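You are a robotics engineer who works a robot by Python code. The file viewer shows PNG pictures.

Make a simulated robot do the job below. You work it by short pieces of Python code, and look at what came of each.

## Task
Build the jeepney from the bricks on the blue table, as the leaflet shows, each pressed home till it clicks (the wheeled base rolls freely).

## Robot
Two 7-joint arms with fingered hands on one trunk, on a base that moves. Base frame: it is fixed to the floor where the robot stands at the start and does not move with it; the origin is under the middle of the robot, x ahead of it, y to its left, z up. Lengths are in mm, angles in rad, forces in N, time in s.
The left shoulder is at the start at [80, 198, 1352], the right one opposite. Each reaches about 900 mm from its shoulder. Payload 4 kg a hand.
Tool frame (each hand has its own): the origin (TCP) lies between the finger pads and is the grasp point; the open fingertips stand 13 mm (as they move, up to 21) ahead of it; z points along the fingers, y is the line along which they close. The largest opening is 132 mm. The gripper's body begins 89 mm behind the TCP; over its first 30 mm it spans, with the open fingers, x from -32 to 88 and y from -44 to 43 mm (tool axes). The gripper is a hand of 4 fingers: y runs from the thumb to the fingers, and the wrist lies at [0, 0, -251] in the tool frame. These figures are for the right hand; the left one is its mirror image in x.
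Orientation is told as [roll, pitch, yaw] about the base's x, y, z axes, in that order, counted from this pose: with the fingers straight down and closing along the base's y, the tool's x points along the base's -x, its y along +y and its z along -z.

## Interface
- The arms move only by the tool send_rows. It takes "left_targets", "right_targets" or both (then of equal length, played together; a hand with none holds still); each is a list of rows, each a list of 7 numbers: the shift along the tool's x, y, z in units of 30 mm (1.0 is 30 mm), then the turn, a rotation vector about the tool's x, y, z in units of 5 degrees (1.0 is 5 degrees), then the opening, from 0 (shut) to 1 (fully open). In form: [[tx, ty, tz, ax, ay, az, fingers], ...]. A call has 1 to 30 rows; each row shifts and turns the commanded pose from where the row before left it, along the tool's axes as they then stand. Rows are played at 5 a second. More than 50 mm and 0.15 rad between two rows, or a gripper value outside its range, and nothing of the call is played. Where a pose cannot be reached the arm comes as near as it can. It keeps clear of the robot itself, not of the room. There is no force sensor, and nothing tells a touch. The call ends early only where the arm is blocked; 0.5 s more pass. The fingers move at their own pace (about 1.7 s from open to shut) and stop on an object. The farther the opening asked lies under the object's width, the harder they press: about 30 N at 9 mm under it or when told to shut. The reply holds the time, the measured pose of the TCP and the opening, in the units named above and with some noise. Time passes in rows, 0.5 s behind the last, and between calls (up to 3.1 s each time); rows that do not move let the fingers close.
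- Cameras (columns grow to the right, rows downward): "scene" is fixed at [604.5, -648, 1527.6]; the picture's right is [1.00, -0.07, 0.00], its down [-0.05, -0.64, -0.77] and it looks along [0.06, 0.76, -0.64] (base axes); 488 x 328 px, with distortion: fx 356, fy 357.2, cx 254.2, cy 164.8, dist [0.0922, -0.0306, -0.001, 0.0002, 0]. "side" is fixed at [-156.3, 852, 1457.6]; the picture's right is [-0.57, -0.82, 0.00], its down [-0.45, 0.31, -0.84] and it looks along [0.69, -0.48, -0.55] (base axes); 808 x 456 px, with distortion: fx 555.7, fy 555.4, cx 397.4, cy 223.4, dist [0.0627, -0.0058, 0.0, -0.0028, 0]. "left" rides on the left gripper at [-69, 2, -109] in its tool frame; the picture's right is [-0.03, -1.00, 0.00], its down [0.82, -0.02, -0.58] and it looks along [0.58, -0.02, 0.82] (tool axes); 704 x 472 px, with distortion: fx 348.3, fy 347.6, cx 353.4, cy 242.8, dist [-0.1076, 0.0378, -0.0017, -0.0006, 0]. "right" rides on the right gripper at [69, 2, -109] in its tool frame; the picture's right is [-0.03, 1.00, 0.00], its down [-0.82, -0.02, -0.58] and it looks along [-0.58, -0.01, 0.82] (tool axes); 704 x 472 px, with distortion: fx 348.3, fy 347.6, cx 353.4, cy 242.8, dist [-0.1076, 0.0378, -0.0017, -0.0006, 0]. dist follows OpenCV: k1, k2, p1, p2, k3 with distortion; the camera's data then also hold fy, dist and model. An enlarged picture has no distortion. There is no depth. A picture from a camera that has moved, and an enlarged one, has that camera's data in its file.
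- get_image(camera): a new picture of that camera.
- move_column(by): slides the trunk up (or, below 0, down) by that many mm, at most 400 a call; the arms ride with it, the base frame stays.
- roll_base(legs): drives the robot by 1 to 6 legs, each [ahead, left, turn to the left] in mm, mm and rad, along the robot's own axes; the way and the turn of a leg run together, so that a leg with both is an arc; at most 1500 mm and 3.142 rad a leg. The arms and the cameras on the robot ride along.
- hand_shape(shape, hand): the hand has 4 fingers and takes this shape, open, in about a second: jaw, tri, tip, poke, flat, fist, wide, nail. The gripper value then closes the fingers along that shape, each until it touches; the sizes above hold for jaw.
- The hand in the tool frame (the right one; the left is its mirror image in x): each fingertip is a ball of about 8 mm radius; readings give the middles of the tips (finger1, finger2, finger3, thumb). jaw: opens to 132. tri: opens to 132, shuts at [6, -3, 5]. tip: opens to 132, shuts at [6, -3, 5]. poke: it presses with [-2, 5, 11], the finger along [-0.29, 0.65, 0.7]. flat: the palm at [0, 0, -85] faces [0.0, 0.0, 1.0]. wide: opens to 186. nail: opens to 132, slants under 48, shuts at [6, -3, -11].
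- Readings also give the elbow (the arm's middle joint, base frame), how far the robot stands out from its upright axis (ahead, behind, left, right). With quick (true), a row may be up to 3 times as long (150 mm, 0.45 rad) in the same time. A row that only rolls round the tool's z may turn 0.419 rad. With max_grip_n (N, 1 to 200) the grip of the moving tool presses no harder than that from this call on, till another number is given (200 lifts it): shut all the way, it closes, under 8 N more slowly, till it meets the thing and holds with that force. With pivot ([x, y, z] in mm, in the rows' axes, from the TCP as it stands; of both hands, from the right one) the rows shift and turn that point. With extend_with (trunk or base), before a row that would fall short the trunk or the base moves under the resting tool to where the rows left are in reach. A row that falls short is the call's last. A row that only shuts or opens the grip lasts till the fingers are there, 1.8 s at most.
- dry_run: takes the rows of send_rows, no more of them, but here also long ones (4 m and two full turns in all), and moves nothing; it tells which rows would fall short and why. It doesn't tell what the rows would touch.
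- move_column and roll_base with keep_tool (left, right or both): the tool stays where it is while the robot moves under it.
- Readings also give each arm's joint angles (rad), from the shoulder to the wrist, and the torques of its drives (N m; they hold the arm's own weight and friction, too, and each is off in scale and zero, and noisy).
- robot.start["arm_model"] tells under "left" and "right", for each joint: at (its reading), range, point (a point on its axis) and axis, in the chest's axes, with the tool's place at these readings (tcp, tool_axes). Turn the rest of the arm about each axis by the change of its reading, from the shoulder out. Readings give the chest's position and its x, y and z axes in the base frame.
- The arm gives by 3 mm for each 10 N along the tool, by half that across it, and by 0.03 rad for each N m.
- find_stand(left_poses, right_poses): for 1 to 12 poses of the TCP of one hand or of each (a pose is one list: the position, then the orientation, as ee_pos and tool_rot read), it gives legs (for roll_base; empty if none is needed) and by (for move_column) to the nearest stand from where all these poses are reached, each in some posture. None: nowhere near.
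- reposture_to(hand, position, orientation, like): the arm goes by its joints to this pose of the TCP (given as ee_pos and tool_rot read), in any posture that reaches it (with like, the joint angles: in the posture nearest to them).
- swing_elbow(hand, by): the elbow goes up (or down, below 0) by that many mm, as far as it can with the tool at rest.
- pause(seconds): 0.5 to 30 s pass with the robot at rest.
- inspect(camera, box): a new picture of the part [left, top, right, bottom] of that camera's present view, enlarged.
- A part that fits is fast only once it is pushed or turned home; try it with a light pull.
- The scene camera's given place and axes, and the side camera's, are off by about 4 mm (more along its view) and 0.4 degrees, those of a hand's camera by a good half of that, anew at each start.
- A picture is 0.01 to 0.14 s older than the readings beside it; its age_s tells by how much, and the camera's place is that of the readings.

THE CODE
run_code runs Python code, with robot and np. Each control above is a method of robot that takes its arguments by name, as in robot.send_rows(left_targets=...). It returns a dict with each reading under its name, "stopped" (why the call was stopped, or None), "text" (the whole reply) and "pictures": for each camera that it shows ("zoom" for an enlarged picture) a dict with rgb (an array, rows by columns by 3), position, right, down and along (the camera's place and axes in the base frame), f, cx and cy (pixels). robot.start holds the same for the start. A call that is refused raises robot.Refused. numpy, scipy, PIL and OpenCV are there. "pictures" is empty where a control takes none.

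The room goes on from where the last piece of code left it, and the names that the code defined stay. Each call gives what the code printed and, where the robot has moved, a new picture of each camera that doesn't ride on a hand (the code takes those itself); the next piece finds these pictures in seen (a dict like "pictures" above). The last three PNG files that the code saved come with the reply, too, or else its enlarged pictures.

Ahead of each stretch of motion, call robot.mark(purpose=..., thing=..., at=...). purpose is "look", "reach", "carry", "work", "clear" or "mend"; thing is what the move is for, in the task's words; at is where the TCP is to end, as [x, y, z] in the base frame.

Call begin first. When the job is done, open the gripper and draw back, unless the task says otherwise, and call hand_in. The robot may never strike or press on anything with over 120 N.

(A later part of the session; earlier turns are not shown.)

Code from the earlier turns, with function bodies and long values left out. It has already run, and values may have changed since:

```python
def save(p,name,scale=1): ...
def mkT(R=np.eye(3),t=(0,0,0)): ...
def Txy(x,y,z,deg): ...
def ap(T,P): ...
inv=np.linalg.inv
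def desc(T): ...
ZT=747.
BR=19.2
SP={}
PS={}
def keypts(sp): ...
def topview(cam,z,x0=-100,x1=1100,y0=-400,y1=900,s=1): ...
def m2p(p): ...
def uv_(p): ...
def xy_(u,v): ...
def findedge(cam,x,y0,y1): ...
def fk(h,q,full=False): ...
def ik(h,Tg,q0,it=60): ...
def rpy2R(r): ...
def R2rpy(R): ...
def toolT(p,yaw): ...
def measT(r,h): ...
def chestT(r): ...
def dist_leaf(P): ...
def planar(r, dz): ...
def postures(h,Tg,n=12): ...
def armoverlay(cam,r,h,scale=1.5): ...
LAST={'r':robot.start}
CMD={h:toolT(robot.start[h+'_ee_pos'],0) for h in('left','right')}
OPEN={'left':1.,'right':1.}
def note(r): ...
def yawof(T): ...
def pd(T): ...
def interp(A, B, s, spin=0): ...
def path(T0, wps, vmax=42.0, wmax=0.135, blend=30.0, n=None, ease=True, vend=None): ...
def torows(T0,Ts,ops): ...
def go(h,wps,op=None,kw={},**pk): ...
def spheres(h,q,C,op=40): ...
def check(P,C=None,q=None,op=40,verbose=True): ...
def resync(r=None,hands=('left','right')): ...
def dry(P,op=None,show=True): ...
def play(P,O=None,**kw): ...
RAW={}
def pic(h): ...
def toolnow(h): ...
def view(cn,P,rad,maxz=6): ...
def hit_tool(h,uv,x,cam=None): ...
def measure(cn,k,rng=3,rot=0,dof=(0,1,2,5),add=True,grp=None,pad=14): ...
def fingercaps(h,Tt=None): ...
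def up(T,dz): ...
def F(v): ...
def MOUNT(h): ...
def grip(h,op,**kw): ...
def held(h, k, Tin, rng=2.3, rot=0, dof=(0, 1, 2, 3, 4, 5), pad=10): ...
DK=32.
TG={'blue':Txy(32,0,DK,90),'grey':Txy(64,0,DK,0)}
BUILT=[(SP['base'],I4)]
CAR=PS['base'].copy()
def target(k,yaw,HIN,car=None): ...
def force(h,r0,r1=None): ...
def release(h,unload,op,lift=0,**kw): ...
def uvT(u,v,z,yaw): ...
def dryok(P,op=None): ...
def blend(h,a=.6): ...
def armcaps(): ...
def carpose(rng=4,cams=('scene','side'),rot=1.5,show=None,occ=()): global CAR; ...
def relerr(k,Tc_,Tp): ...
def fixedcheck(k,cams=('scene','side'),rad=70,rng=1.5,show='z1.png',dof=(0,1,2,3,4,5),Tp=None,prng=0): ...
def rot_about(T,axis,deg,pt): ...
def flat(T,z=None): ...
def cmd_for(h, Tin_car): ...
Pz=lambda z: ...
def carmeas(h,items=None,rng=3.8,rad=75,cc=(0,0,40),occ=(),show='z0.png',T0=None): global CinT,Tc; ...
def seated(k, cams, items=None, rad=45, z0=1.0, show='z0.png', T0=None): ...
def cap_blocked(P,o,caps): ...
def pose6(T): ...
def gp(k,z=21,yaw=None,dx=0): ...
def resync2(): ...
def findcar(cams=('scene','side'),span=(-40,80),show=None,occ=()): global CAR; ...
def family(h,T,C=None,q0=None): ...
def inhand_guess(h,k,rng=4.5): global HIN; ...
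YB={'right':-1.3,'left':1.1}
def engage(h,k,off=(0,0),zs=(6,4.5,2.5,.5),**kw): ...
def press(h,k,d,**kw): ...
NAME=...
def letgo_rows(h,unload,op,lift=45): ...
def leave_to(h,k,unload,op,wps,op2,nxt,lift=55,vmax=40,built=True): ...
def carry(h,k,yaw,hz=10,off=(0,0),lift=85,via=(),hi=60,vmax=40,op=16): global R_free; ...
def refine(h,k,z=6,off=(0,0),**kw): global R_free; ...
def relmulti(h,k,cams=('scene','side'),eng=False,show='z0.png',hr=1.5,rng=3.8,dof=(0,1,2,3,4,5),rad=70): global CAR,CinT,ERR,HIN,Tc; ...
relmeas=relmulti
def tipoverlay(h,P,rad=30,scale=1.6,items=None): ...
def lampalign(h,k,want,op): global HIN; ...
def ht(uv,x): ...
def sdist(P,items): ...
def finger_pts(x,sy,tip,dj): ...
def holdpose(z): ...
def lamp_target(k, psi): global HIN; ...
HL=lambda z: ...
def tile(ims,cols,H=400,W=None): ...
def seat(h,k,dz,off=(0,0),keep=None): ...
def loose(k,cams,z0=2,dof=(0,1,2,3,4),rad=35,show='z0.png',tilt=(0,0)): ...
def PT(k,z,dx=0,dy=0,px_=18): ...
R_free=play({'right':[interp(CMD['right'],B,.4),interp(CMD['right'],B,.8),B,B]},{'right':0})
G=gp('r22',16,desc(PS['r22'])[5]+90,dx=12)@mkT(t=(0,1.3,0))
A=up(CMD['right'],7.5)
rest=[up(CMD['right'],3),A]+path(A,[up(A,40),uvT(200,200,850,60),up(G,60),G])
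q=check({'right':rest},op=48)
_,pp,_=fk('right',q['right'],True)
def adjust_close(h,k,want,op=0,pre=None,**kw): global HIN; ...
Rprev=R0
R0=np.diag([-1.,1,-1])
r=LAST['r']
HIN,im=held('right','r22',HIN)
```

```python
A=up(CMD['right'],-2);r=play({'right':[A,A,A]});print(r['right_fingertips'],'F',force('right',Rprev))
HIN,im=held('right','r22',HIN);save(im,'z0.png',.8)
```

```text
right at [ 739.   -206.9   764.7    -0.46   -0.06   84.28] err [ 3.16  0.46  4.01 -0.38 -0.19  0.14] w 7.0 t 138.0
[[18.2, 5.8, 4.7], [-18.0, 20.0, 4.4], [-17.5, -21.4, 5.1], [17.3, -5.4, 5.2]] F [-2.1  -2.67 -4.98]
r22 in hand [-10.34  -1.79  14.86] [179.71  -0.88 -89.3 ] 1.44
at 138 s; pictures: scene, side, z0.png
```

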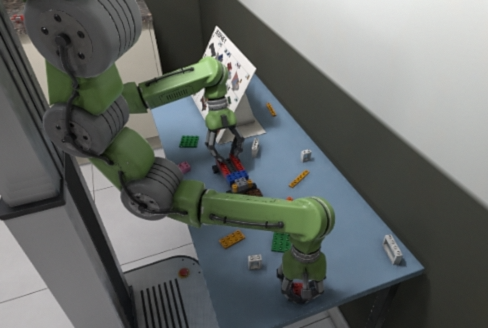

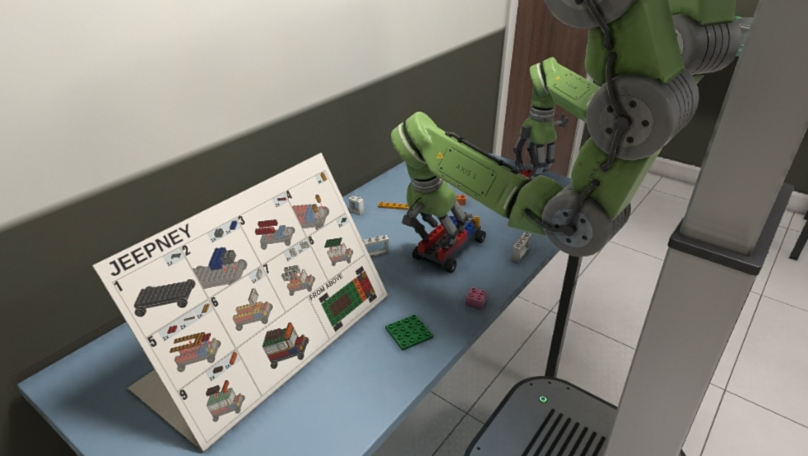

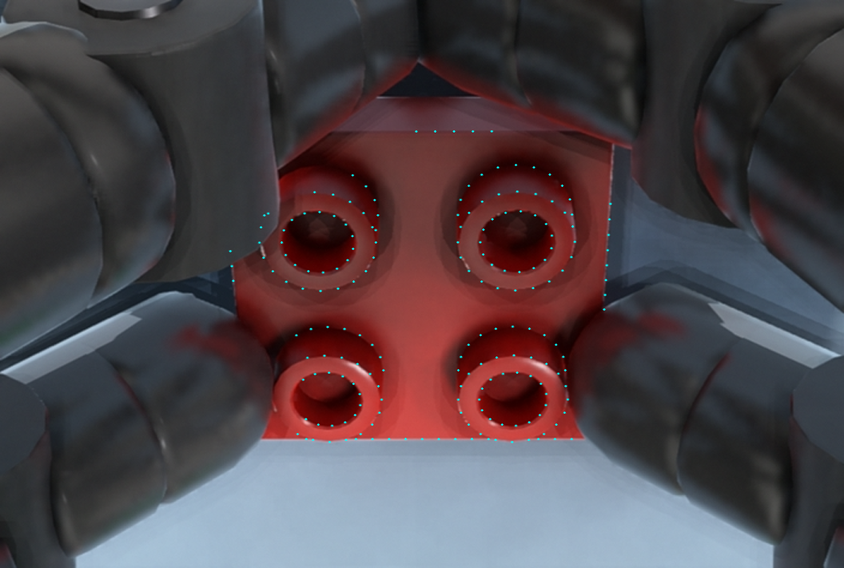

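```python
robot.mark(purpose='carry',thing=NAME['r22'],at=F(ap(CAR,[75,0,66])))
A=CMD['right'];r=play({'right':[up(A,3),up(A,7),up(A,13)]});print(r['right_fingertips'])
HIN,im=held('right','r22',HIN);save(im,'z0.png',.8)
```

```text
right at [ 734.9  -207.7   772.6    -0.17    0.06   84.22] err [-0.94 -0.34 -1.09 -0.09 -0.08  0.09] w 5.3 t 139.1
[[18.2, 5.8, 4.7], [-18.2, 16.6, 3.6], [-17.8, -18.1, 4.8], [18.5, -4.3, 5.3]]
r22 in hand [-10.4   -1.86  19.89] [179.69  -0.18 -89.56] 1.4
at 139 s; pictures: scene, side, z0.png
```

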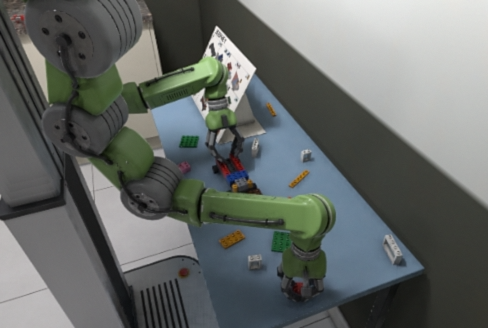

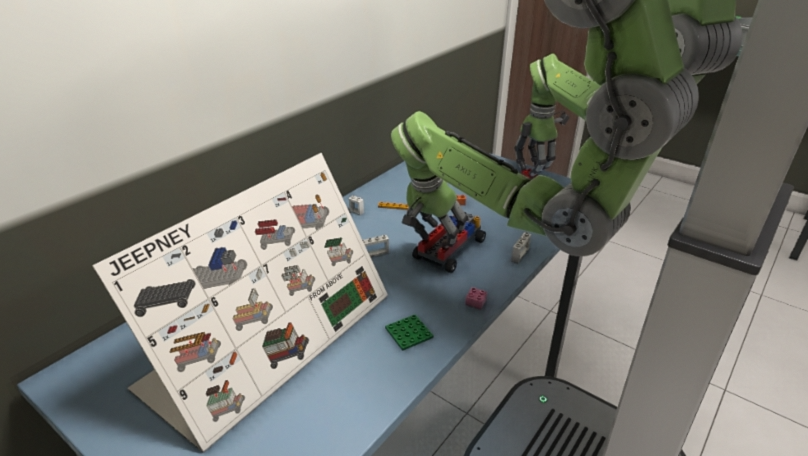

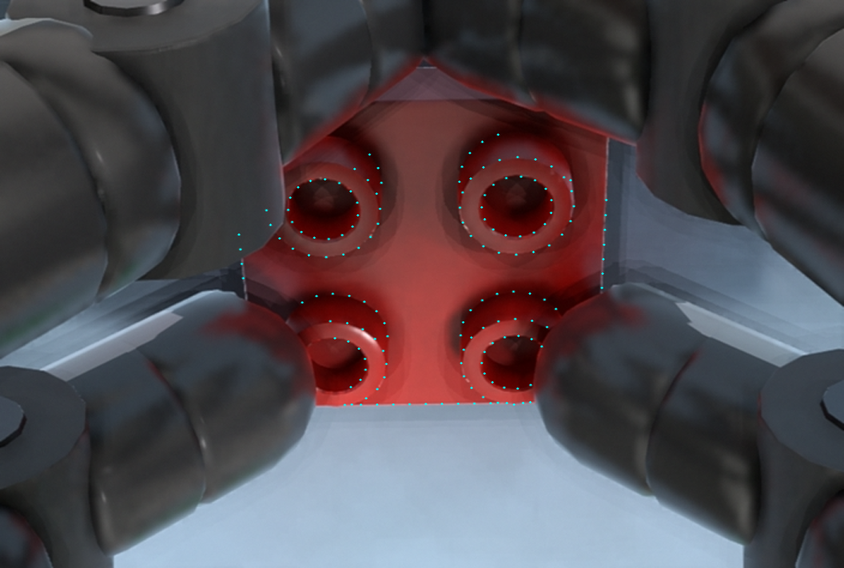

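```python
p=(toolnow('right')@HIN)[:3,3];print(p[2]-ZT)
save(view('scene',p+[0,0,8],30)[0],'z1.png',2.4)
save(view('left',p+[0,0,8],40)[0],'z2.png',1.5)
save(view('right',ap(toolnow('right'),[-18,16,8]),14)[0],'z0.png',1.3)
```

```text
3.6217991169343122
at 139 s; pictures: z1.png, z2.png, z0.png
```

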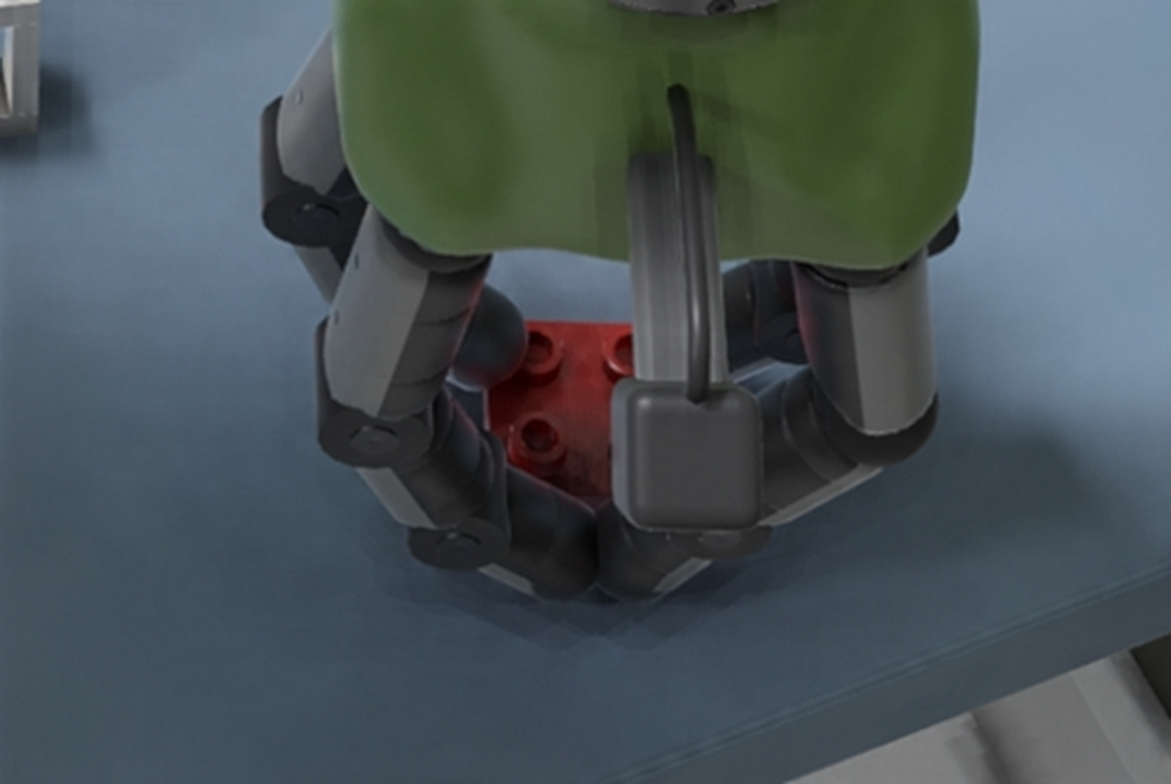

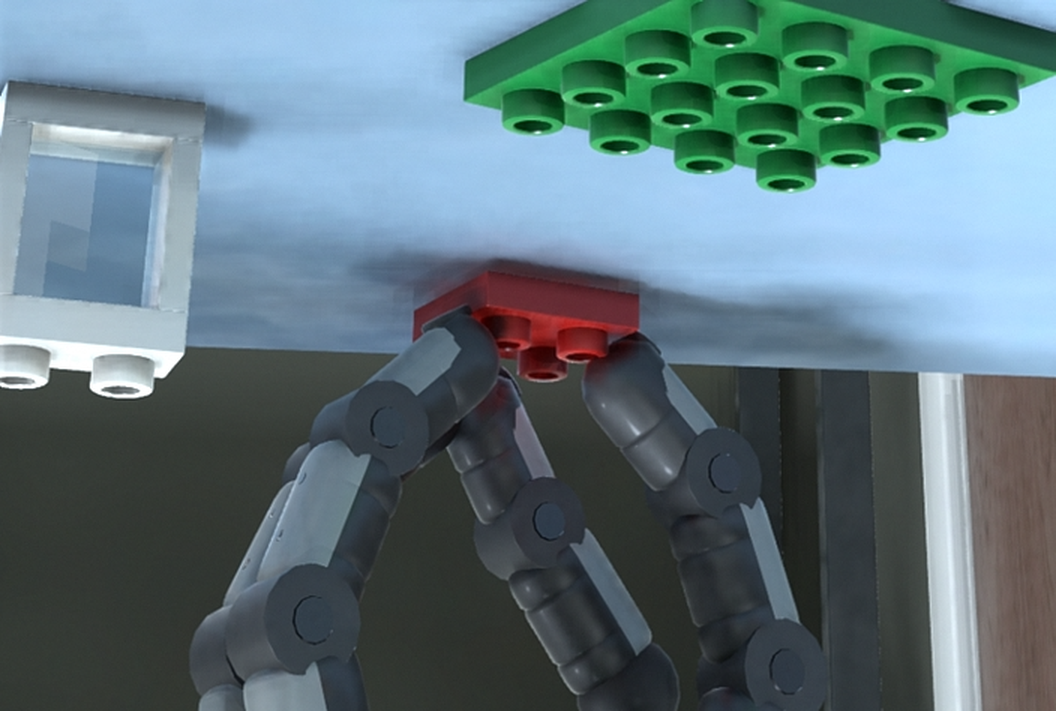

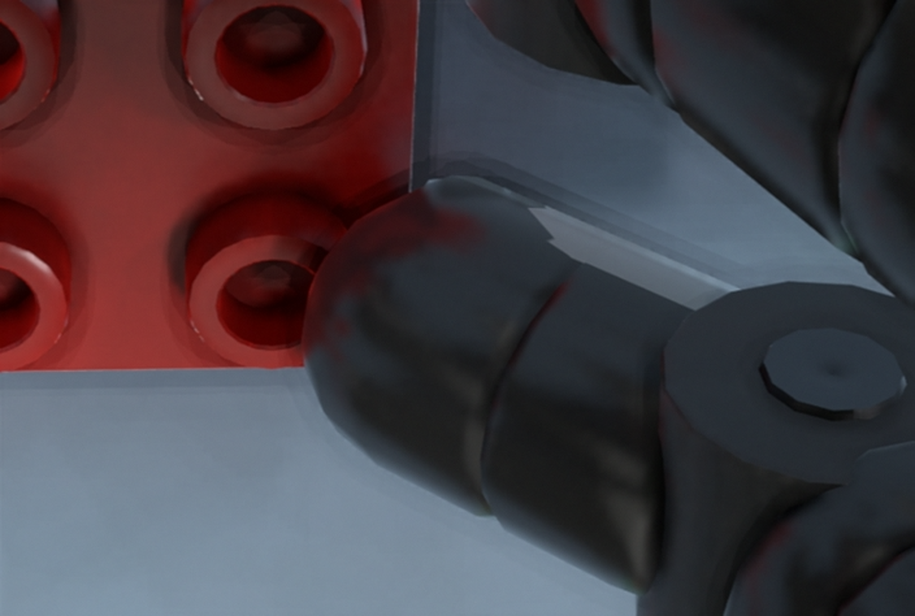

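```python
robot.mark(purpose='mend',thing=NAME['r22'],at=F(CMD['right'][:3,3]+[0,0,20]))
A=up(CMD['right'],-4.2)
r=play({'right':[up(A,2),A,A,A,A,up(A,10),up(A,26)]},{'right':[0,0,0,44]})
r=note(robot.hand_shape(shape='nail',hand='right'));OPEN['right']=1.;print(r['right_fingertips'])
r=grip('right',44);print(r['right_fingertips'])
T,im=measure('right','r22',rng=4.5,rot=3,add=False);PS['r22']=T
p=toolnow('right')[:3,3]
save(view('left',p+[0,0,8],50)[0],'z2.png',1.5);save(RAW['right'],'z1.png',1.5)
```

```text
right at [ 734.3  -207.    793.8    -0.23    0.06   84.22] err [-1.54  0.36 -1.69 -0.15 -0.08  0.09] w 44.5 t 141.6
[[18.2, 72.8, 6.6], [-17.7, 72.8, 5.3], [-18.1, -73.2, 5.9], [17.9, -72.9, 5.8]]
right at [ 734.8  -207.2   793.3    -0.17    0.06   84.22] err [-1.04  0.16 -2.19 -0.09 -0.08  0.09] w 43.1 t 144.7
[[18.7, 29.1, -10.8], [-18.3, 29.9, -10.9], [-18.2, -30.7, -10.9], [18.6, -29.8, -11.0]]
right r22 [ 0.46  0.54 -0.  ] [ 0.41  0.29  0.49 -0.04] 1.34
at 145 s; pictures: scene, side, z2.png, z1.png
```

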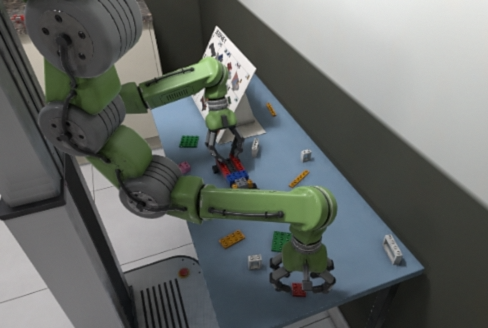

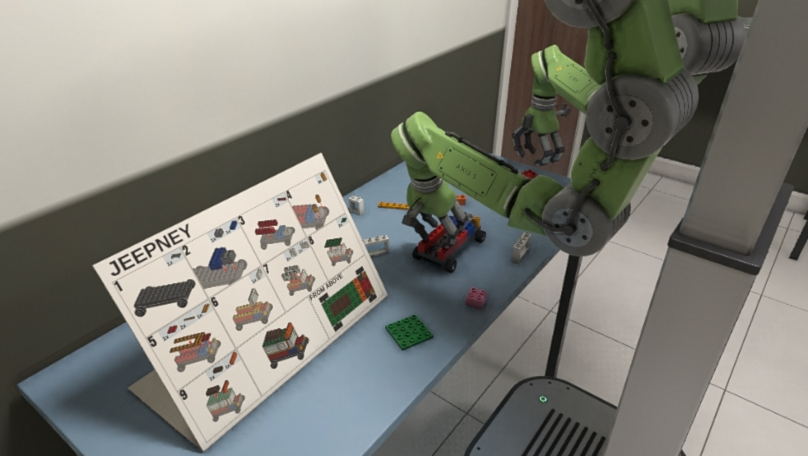

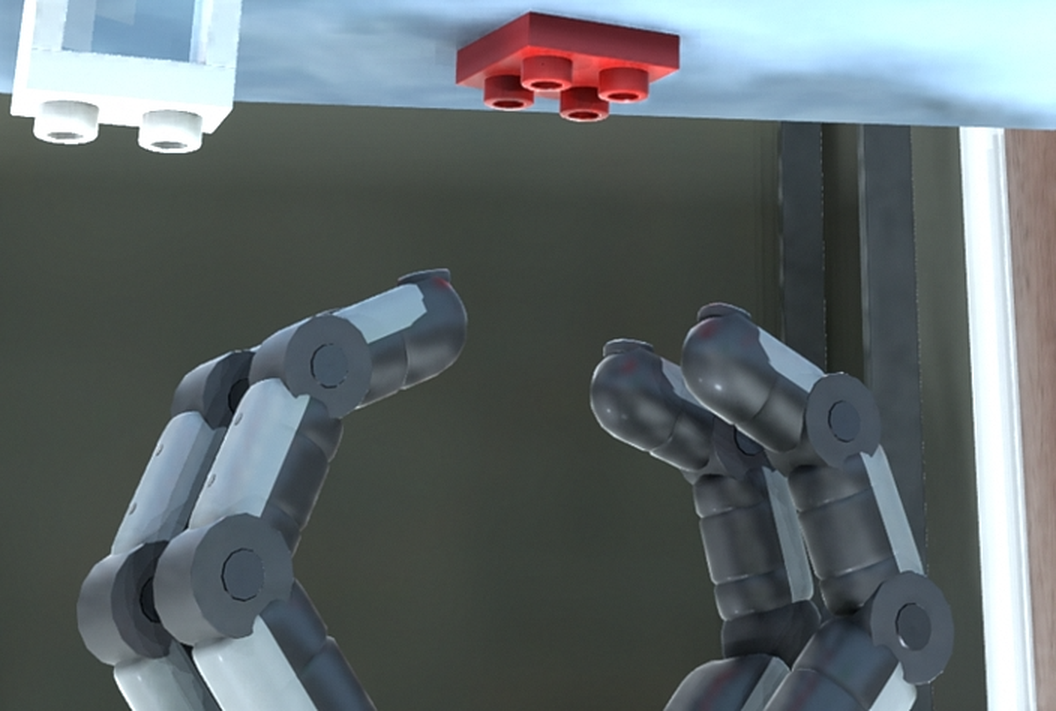

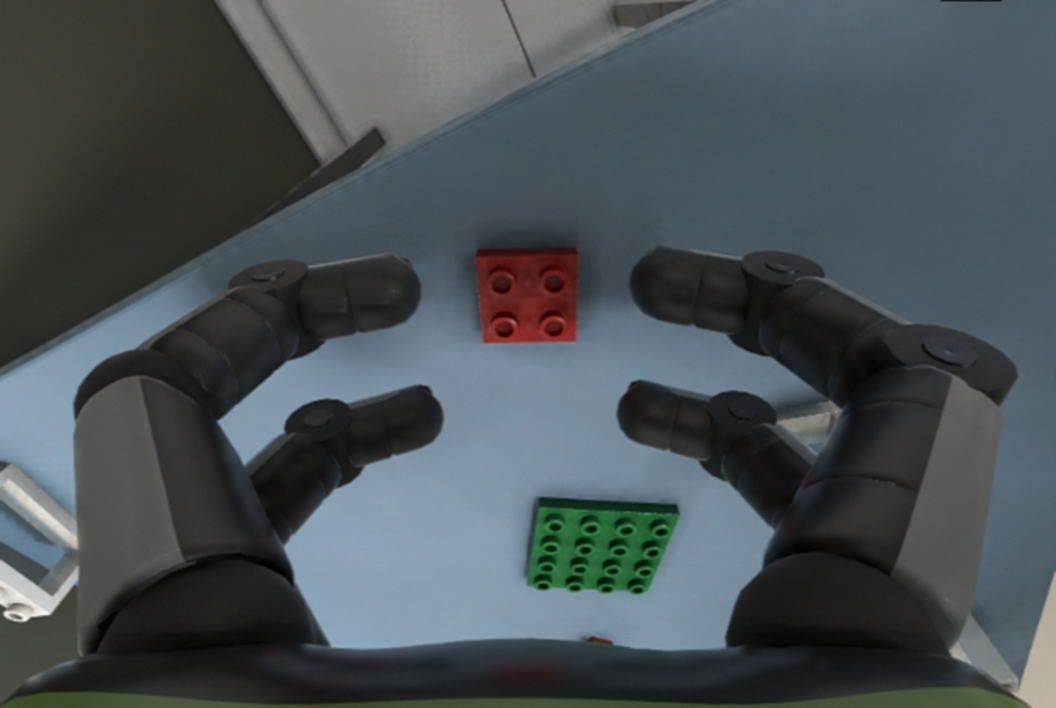

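```python
HIN=inv(toolnow('right'))@PS['r22'];print(HIN[:3,3])
robot.mark(purpose='reach',thing=NAME['r22'],at=F(ap(CMD['right'],HIN[:3,3]+[15,0,1])))
d=HIN[:3,3]-np.array([-15,-1.4,2.5]);A=CMD['right']@mkT(t=d);HIN=mkT(t=-d)@HIN
Rprev=go('right',[A],vmax=14)
HIN,im=held('right','r22',HIN,dof=(0,1,2,5),rng=3)
r=adjust_close('right','r22',(-15,0,-1.4),max_grip_n=8);print('F',force('right',Rprev))
p=toolnow('right')[:3,3];save(view('left',p+[0,0,8],40)[0],'z2.png',1.5)
```

```text
[-10.8   -2.01  44.57]
right at [ 734.9  -211.4   750.7    -0.06    0.06   84.22] err [-1.17  0.3  -2.73  0.03 -0.08  0.09] w 43.5 t 146.2
r22 in hand [-15.47  -1.09   2.37] [-179.98   -0.03  -89.99] 1.4
right at [ 734.6  -213.3   746.9    -0.17    0.06   84.22] err [-1.32 -2.08 -2.75 -0.09 -0.08  0.09] w 19.1 t 148.5
[[18.4, 9.0, -10.0], [-18.1, 23.4, -10.8], [-17.7, -22.7, -11.5], [17.6, -14.3, -10.6]]
r22 in hand [-14.42  -1.64  -1.79] [179.66   0.06 -89.64] 1.36
F [ 2.72  0.26 -4.96]
at 148 s; pictures: scene, side, z0.png, z2.png
```

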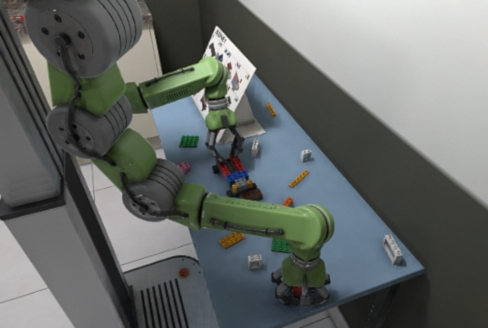

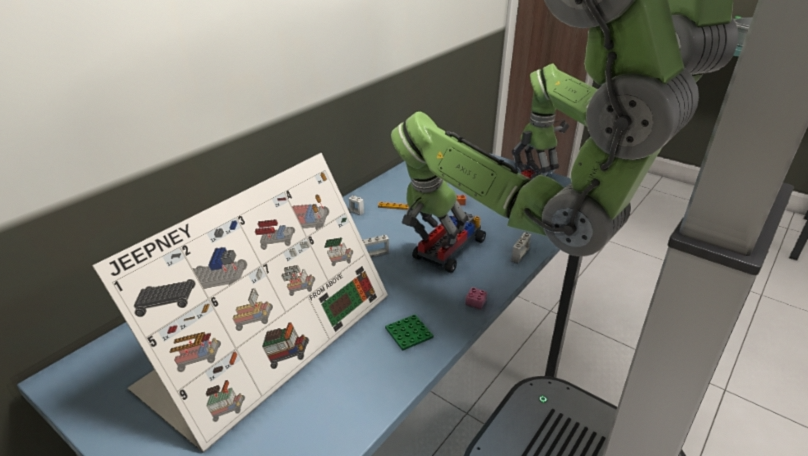

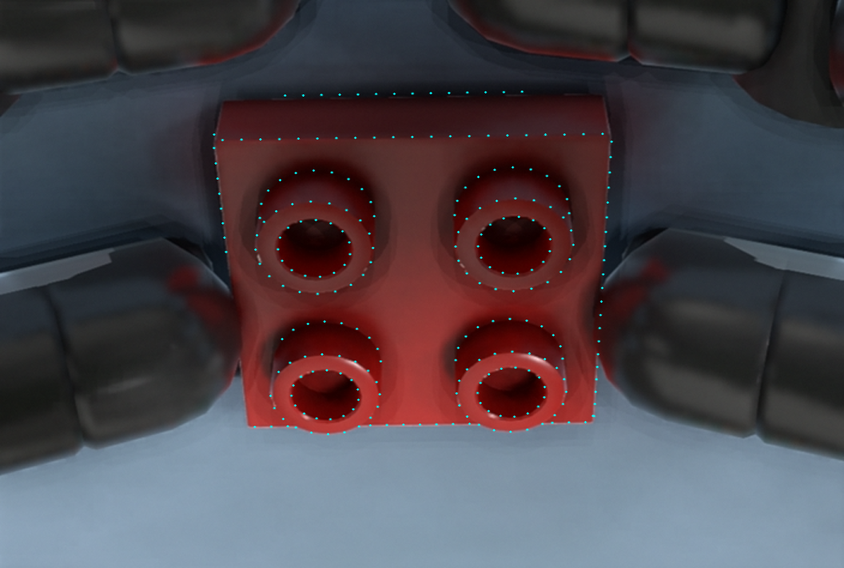

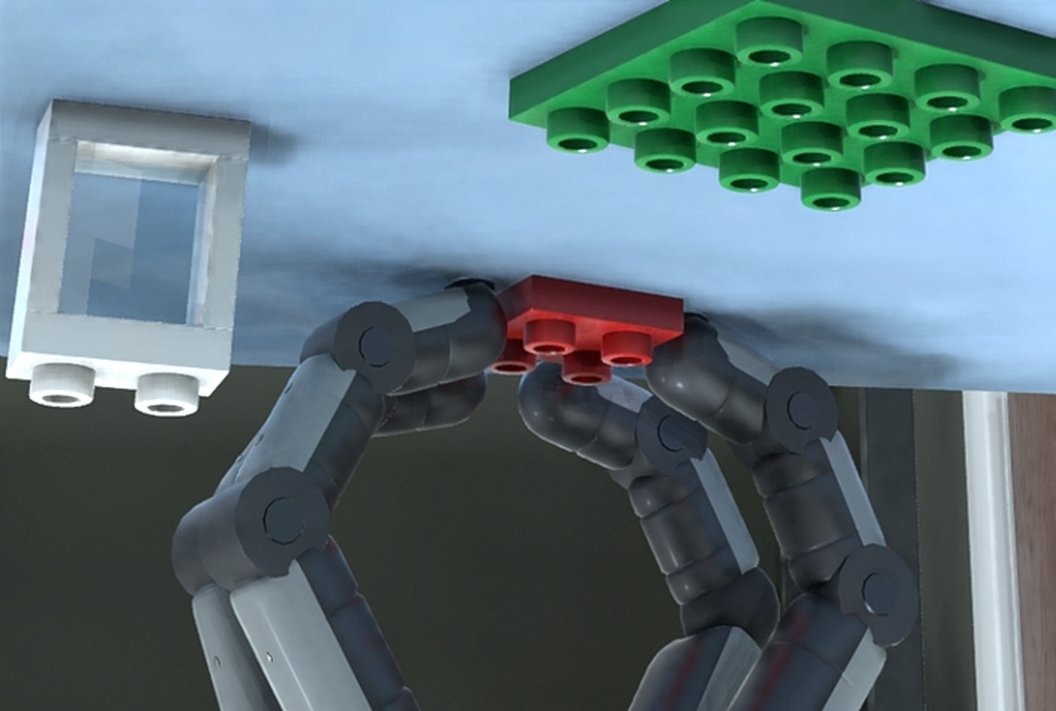

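```python
robot.mark(purpose='carry',thing=NAME['r22'],at=F(ap(CAR,[79,0,52])))
A=CMD['right'];r=play({'right':[A,A,A,A,up(A,2),up(A,5),up(A,9)]});print(r['right_fingertips'])
HIN,im=held('right','r22',HIN,rng=3);save(im,'z0.png',.8);print((toolnow('right')@HIN)[2,3]-ZT)
p=toolnow('right')[:3,3];save(view('left',p+[0,0,8],40)[0],'z2.png',1.5)
```

```text
right at [ 735.4  -212.1   755.9    -0.17    0.06   84.22] err [-0.52 -0.88 -2.75 -0.09 -0.08  0.09] w 9.6 t 150.3
[[17.5, 3.0, -11.5], [-17.7, 20.3, -10.8], [-18.2, -21.1, -11.1], [18.1, -7.5, -10.9]]
r22 in hand [-14.81  -1.74   1.61] [179.62   0.22 -90.03] 1.42
7.344776594848099
at 152 s; pictures: scene, side, z0.png, z2.png
```

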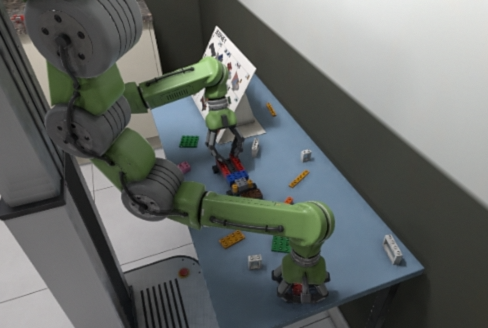

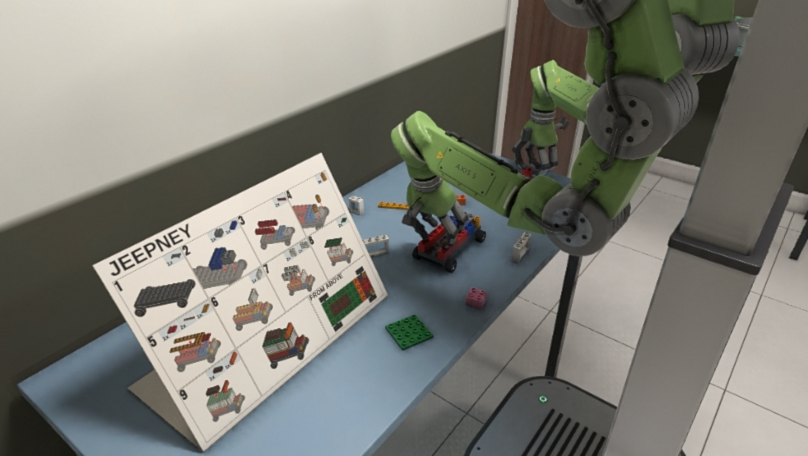

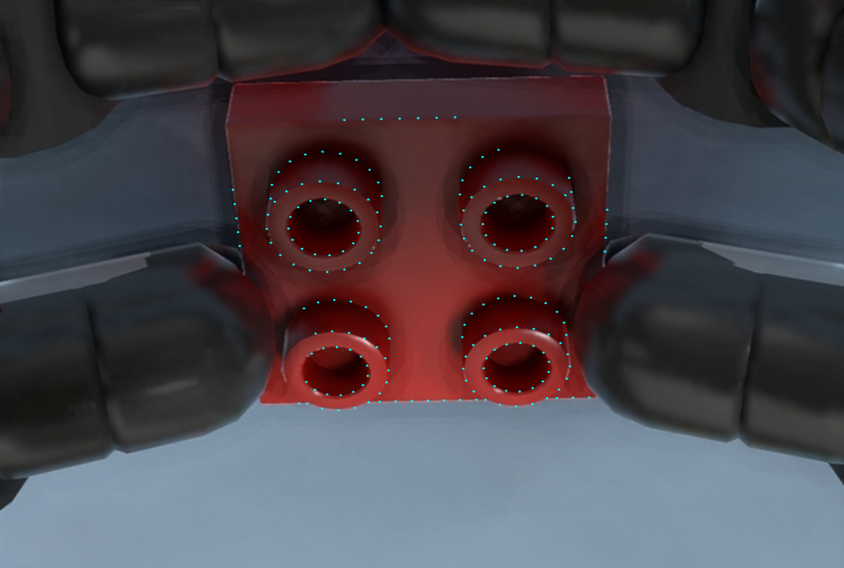

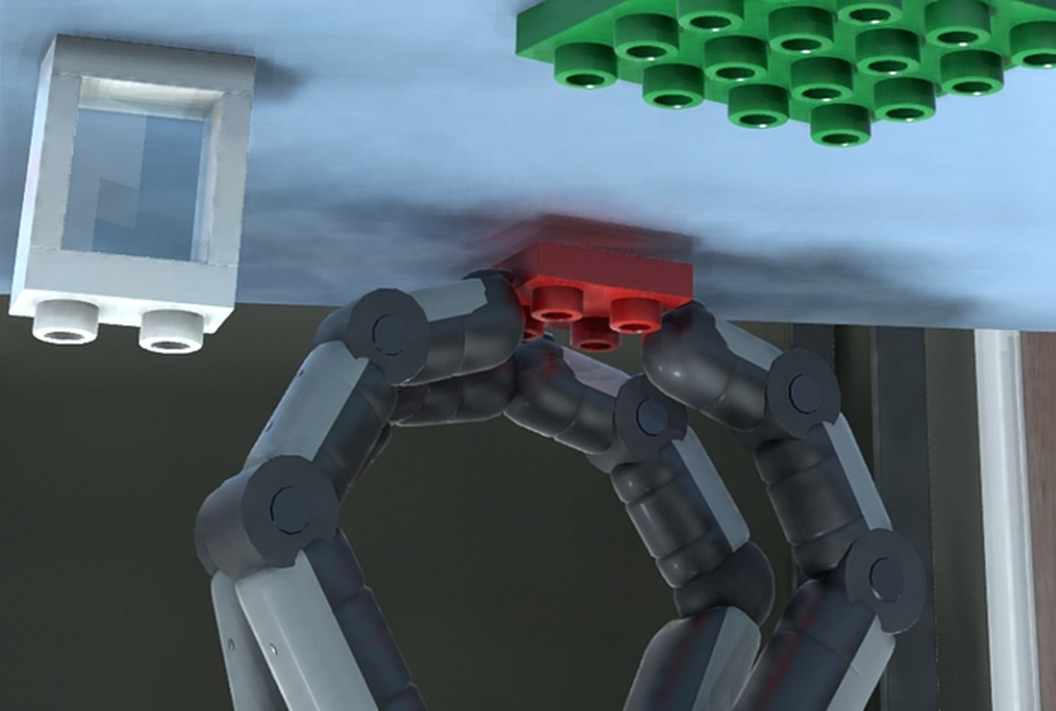

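```python
def fingercaps(h,Tt=None):
    r=LAST['r'];Tt=toolnow(h) if Tt is None else Tt;caps=[]
    for i,t in enumerate(np.array(r[h+'_fingertips'])):
        sy=1 if i<2 else -1;sx=(1 if i in(0,3) else -1)*(1 if h=='right' else -1);ay=t[1]*sy
        root=np.array([18*sx,sy*32,-92.]);t=t+[.4*(1 if h=='right' else 0),YB[h],0]
        if t[2]<-5: d=t+[0,sy*20,-9];kn=np.array([t[0],sy*(ay*.7+38),-50.])
        else:
            d=t+[0,sy*np.interp(ay,[8,36,74],[17,12,0]),-np.interp(ay,[8,36,74],[14,18,21])]
            kn=np.array([t[0],sy*np.interp(ay,[8,36,74],[42,56,66]),-43.])
        for s in np.linspace(0,1,5): caps.append((ap(Tt,t+(d-t)*s),9+2*s))
        for s in np.linspace(0,1,6)[1:]: caps.append((ap(Tt,d+(kn-d)*s),11+1.5*s))
        for s in np.linspace(0,1,8)[1:]: caps.append((ap(Tt,kn+(root-kn)*s),14))
    return caps
blend('right')
def carry(h,k,yaw,hz=10,off=(0,0),lift=85,via=(),hi=50,vmax=38,op=16,**kw):
    global R_free
    G=target(k,yaw,HIN);robot.mark(purpose='carry',thing=NAME[k],at=F(G[:3,3]))
    G=mkT(t=off[0]*CAR[:3,0]+off[1]*CAR[:3,1])@G
    A=CMD[h];P={h:path(A,[up(A,lift)]+list(via)+[up(G,hi),up(G,hz)],vmax=vmax)}
    check(P,op=op)
    if not dry(P): raise RuntimeError('dry')
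    R_free=play(P);relmeas(h,k,hr=2.3,**kw)
LK2=dict(cams=('scene','side','left'),rad=45)
carry('right','r22',110,hz=11,lift=80,via=[uvT(215,200,850,98)],hi=40,op=32,**LK2)
```

```text
{'leaf': 252.95, 'wall': 275.85, 'arms': 70.89, 'ik': 0.01, 'j7': 0.93} {'right': array([-0.55, -0.39,  0.66,  1.48,  2.38,  2.19, -0.27])}
DRY: every row is in reach
right at [619.1  120.7  814.     0.23  -0.29 110.18] err [ 0.33  0.97  1.41  0.01  0.09 -0.1 ] w 9.5 t 157.7
hand only [-1.52 -0.5  11.42 -0.63  0.63  0.02] 
all cams  [-0.92 -0.61 12.   -0.65  0.06 -0.09] 1.45 car scores 1.34 1.04 1.19 1.42 HIN [-15.05  -2.3    2.17] car [593.04 194.25 -69.69]
at 161 s; pictures: scene, side, z0.png
```

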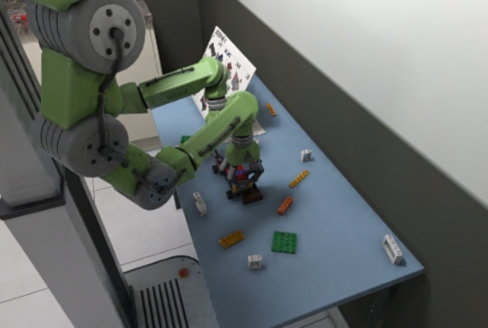

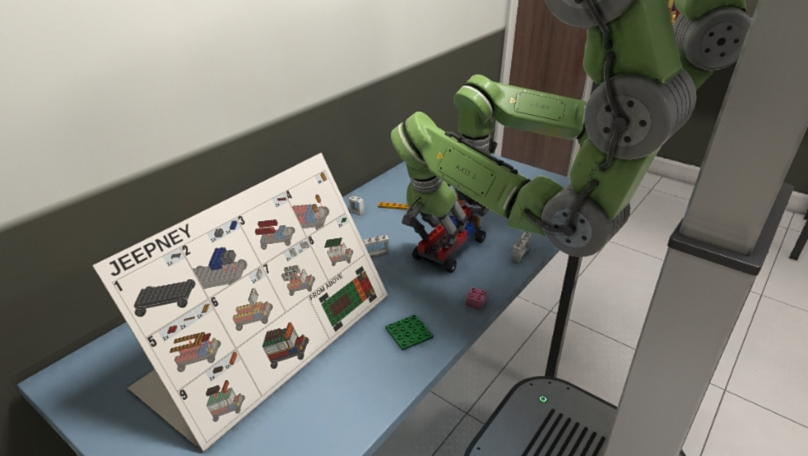

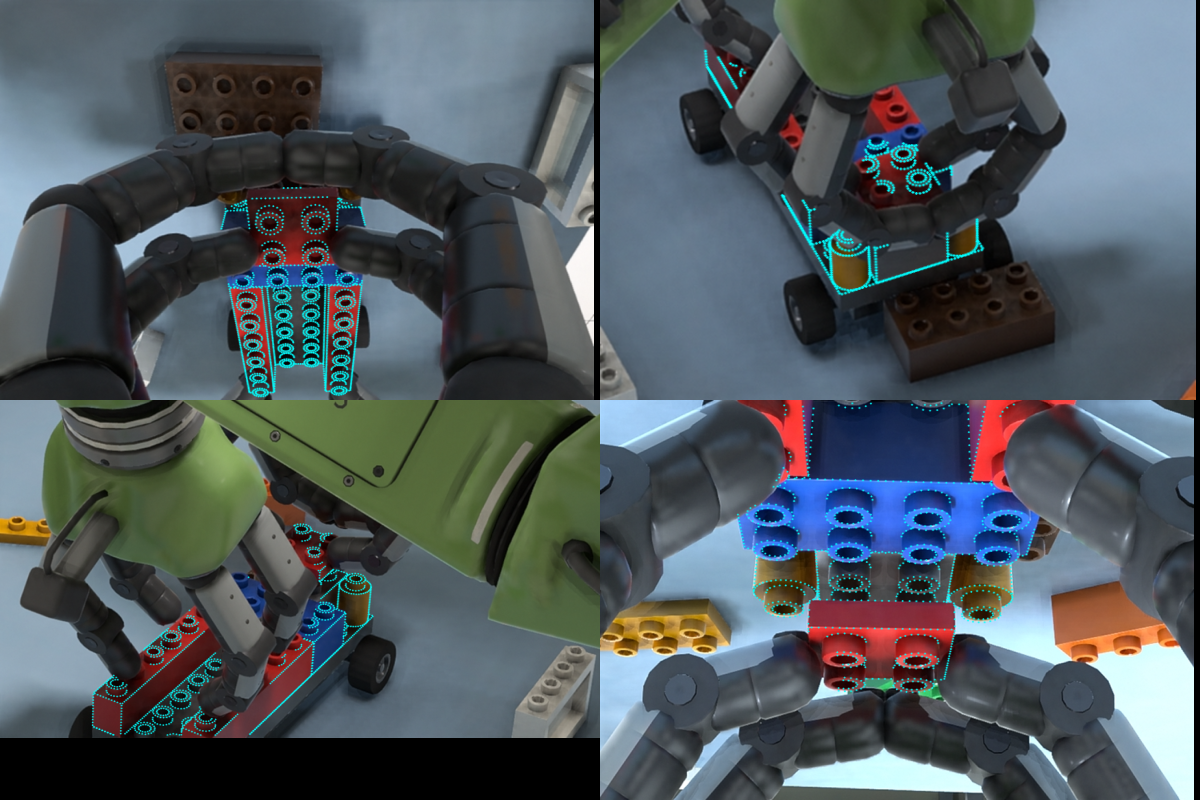

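```python
refine('right','r22',6,(0,0),**LK2)
if np.abs(ERR[:2]).max()<1.3:
    r=engage('right','r22',(0,0),zs=(5.3,4.5,3,1.3),**LK2)
```

```text
right at [619.8  120.4  808.5   -0.23  -0.63 110.07] err [ 0.12  1.31  1.92  0.21 -0.32 -0.31] w 9.5 t 163.7
hand only [ 0.23 -1.1   5.47 -0.06  0.59  0.07] 
all cams  [ 0.31 -1.05  5.56  0.08  0.32 -0.01] 1.5 car scores 1.33 0.99 1.22 1.44 HIN [-15.18  -1.63   1.97] car [593.04 194.25 -69.69]
right at [621.5  120.8  805.1   -0.57  -0.06 110.24] err [ 0.93  1.06  2.69 -0.21 -0.06 -0.15] w 9.9 t 167.8
hand only [-0.43  1.05  3.95 -0.93  0.41  0.2 ] 
all cams  [-0.36  1.16  3.99 -0.43  0.08 -0.23] 1.53 car scores 1.32 1.0 1.2 1.5 HIN [-15.29  -2.03   1.1 ] car [593.04 194.25 -69.69]
F [ 1.27  0.65 -6.34]
at 171 s; pictures: scene, side, z0.png
```

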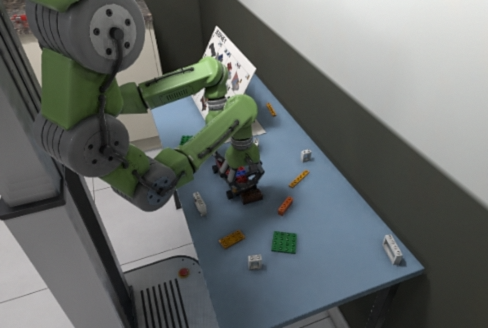

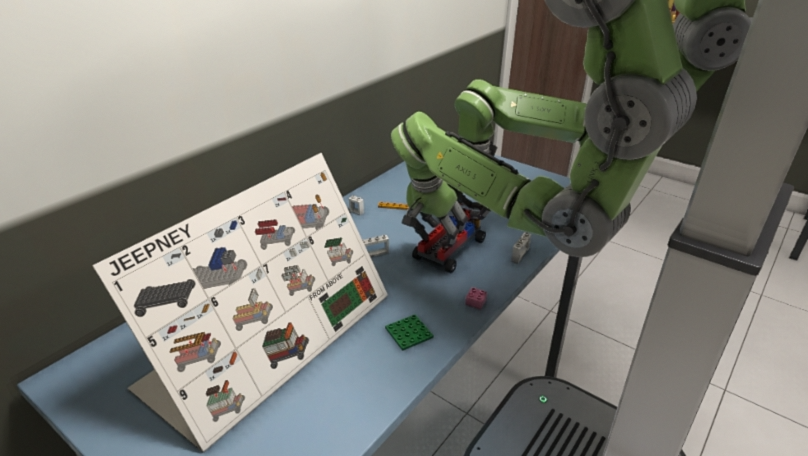

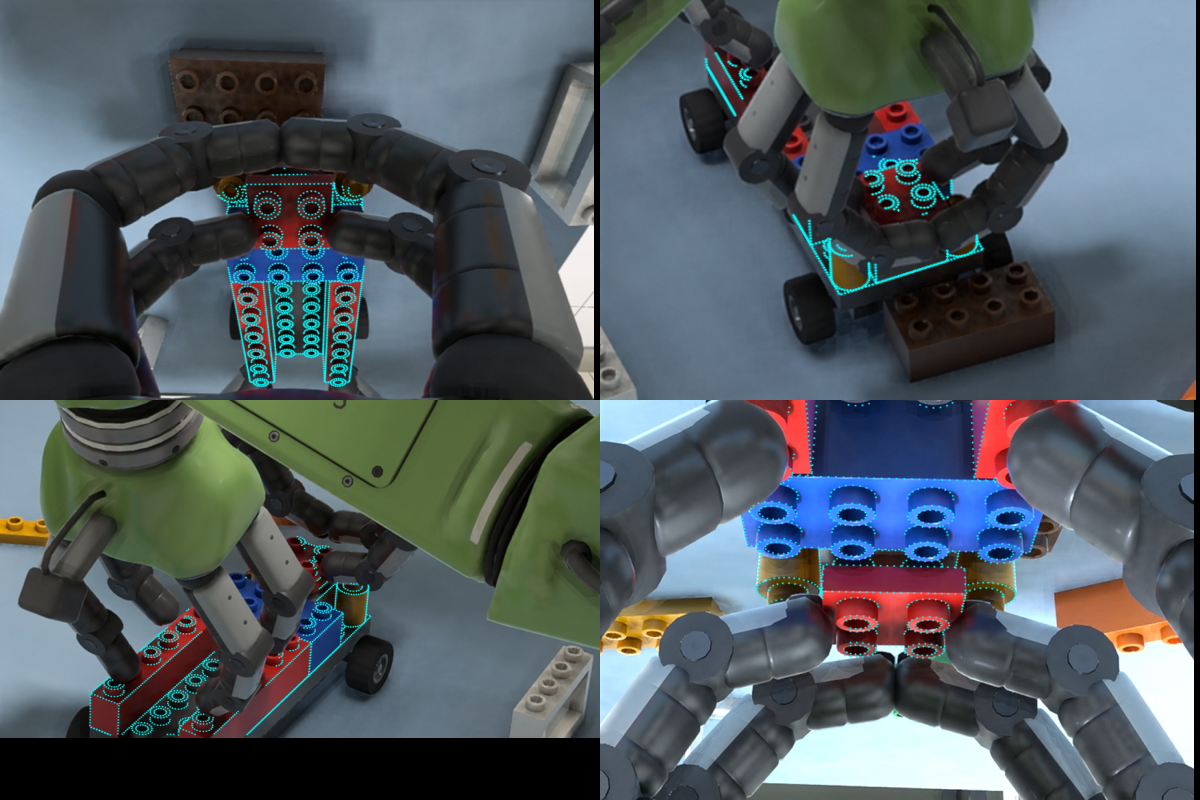

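```python
def slide(h,k,gain=1.35,dz=.8,**kw):
    d=-gain*(ERR[0]*CAR[:3,0]+ERR[1]*CAR[:3,1]);A=CMD[h]
    r=play({h:[mkT(t=d*.4)@up(A,dz),mkT(t=d)@up(A,dz),mkT(t=d)@A]});relmeas(h,k,**kw);print('F',force(h,R_free));return r
r=slide('right','r22',**LK2)
```

```text
right at [619.8  121.   805.3   -0.57  -0.06 110.24] err [ 0.53  2.26  2.89 -0.21 -0.06 -0.15] w 9.8 t 174.4
hand only [ 0.24 -0.29  3.22 -0.53 -0.8  -0.17] 
all cams  [ 0.21 -0.23  3.13 -0.62 -1.11 -0.23] 1.54 car scores 1.31 0.93 1.2 1.46 HIN [-14.65  -2.22   1.22] car [593.04 194.25 -69.69]
F [ 2.9   1.49 -6.28]
at 178 s; pictures: scene, side, z0.png
```

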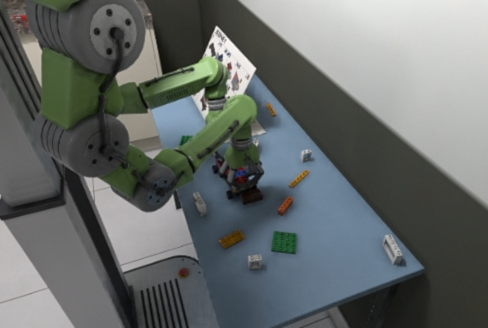

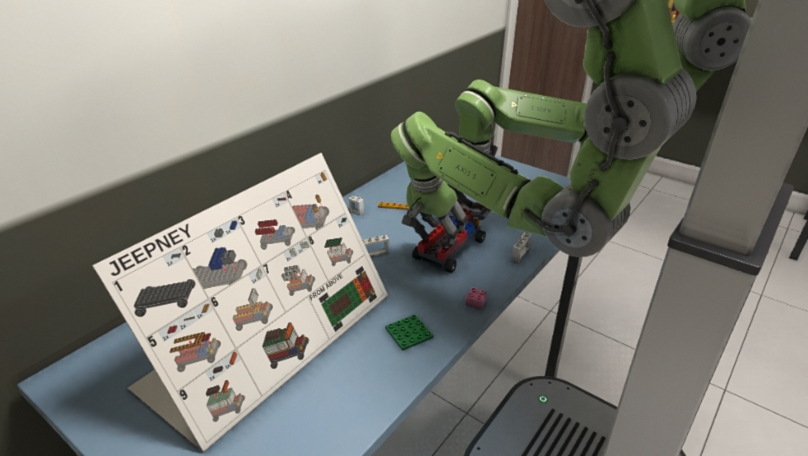

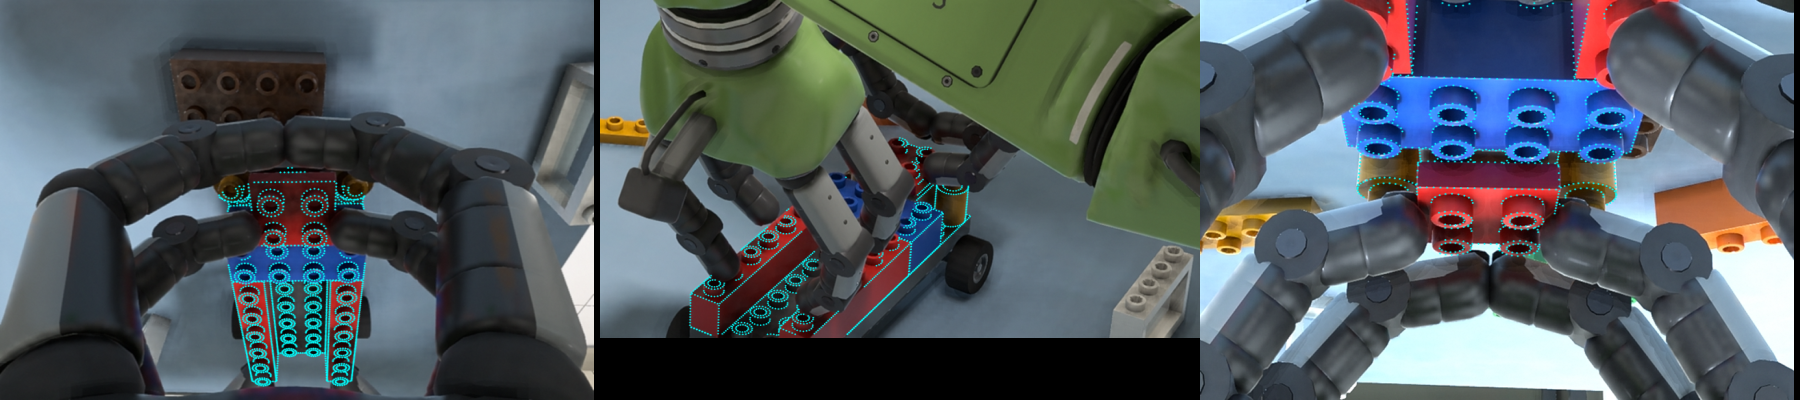

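```python
import inspect as _ins
names=[k for k,v in list(globals().items()) if callable(v) and getattr(v,'__module__',None) in (None,'__main__',globals().get('__name__')) and hasattr(v,'__code__')]
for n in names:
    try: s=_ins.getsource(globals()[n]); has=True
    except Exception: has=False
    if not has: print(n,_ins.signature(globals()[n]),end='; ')
print()
robot.mark(purpose='work',thing=NAME['r22'],at=F(up(CMD['right'],-3)[:3,3]))
r=press('right','r22',6.5,**LK2)
```

```text
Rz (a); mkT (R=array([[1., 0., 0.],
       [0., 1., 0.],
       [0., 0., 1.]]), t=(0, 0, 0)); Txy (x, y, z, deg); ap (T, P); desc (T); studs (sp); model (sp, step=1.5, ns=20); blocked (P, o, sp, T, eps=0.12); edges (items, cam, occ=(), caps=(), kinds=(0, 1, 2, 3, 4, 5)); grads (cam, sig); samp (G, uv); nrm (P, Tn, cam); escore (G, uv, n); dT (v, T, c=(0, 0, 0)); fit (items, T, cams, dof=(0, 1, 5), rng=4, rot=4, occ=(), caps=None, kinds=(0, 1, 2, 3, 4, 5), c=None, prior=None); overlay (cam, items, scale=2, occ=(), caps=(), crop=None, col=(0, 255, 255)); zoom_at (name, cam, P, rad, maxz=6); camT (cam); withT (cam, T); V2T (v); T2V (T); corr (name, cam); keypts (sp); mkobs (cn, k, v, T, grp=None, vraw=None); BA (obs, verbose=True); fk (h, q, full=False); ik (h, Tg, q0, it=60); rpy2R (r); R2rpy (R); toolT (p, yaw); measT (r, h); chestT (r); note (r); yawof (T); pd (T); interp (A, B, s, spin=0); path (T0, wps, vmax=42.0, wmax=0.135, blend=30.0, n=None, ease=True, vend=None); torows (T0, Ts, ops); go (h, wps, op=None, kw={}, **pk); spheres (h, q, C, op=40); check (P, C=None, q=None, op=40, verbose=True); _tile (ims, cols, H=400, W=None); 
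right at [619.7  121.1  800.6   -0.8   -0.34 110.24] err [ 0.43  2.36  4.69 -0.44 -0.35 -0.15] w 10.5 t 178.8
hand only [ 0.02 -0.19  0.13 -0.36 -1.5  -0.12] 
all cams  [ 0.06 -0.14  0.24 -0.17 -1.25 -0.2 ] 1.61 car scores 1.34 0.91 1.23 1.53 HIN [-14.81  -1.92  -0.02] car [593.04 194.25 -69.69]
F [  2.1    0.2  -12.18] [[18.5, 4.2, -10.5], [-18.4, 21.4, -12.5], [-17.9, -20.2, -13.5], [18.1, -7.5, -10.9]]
at 182 s; pictures: scene, side, z0.png
```

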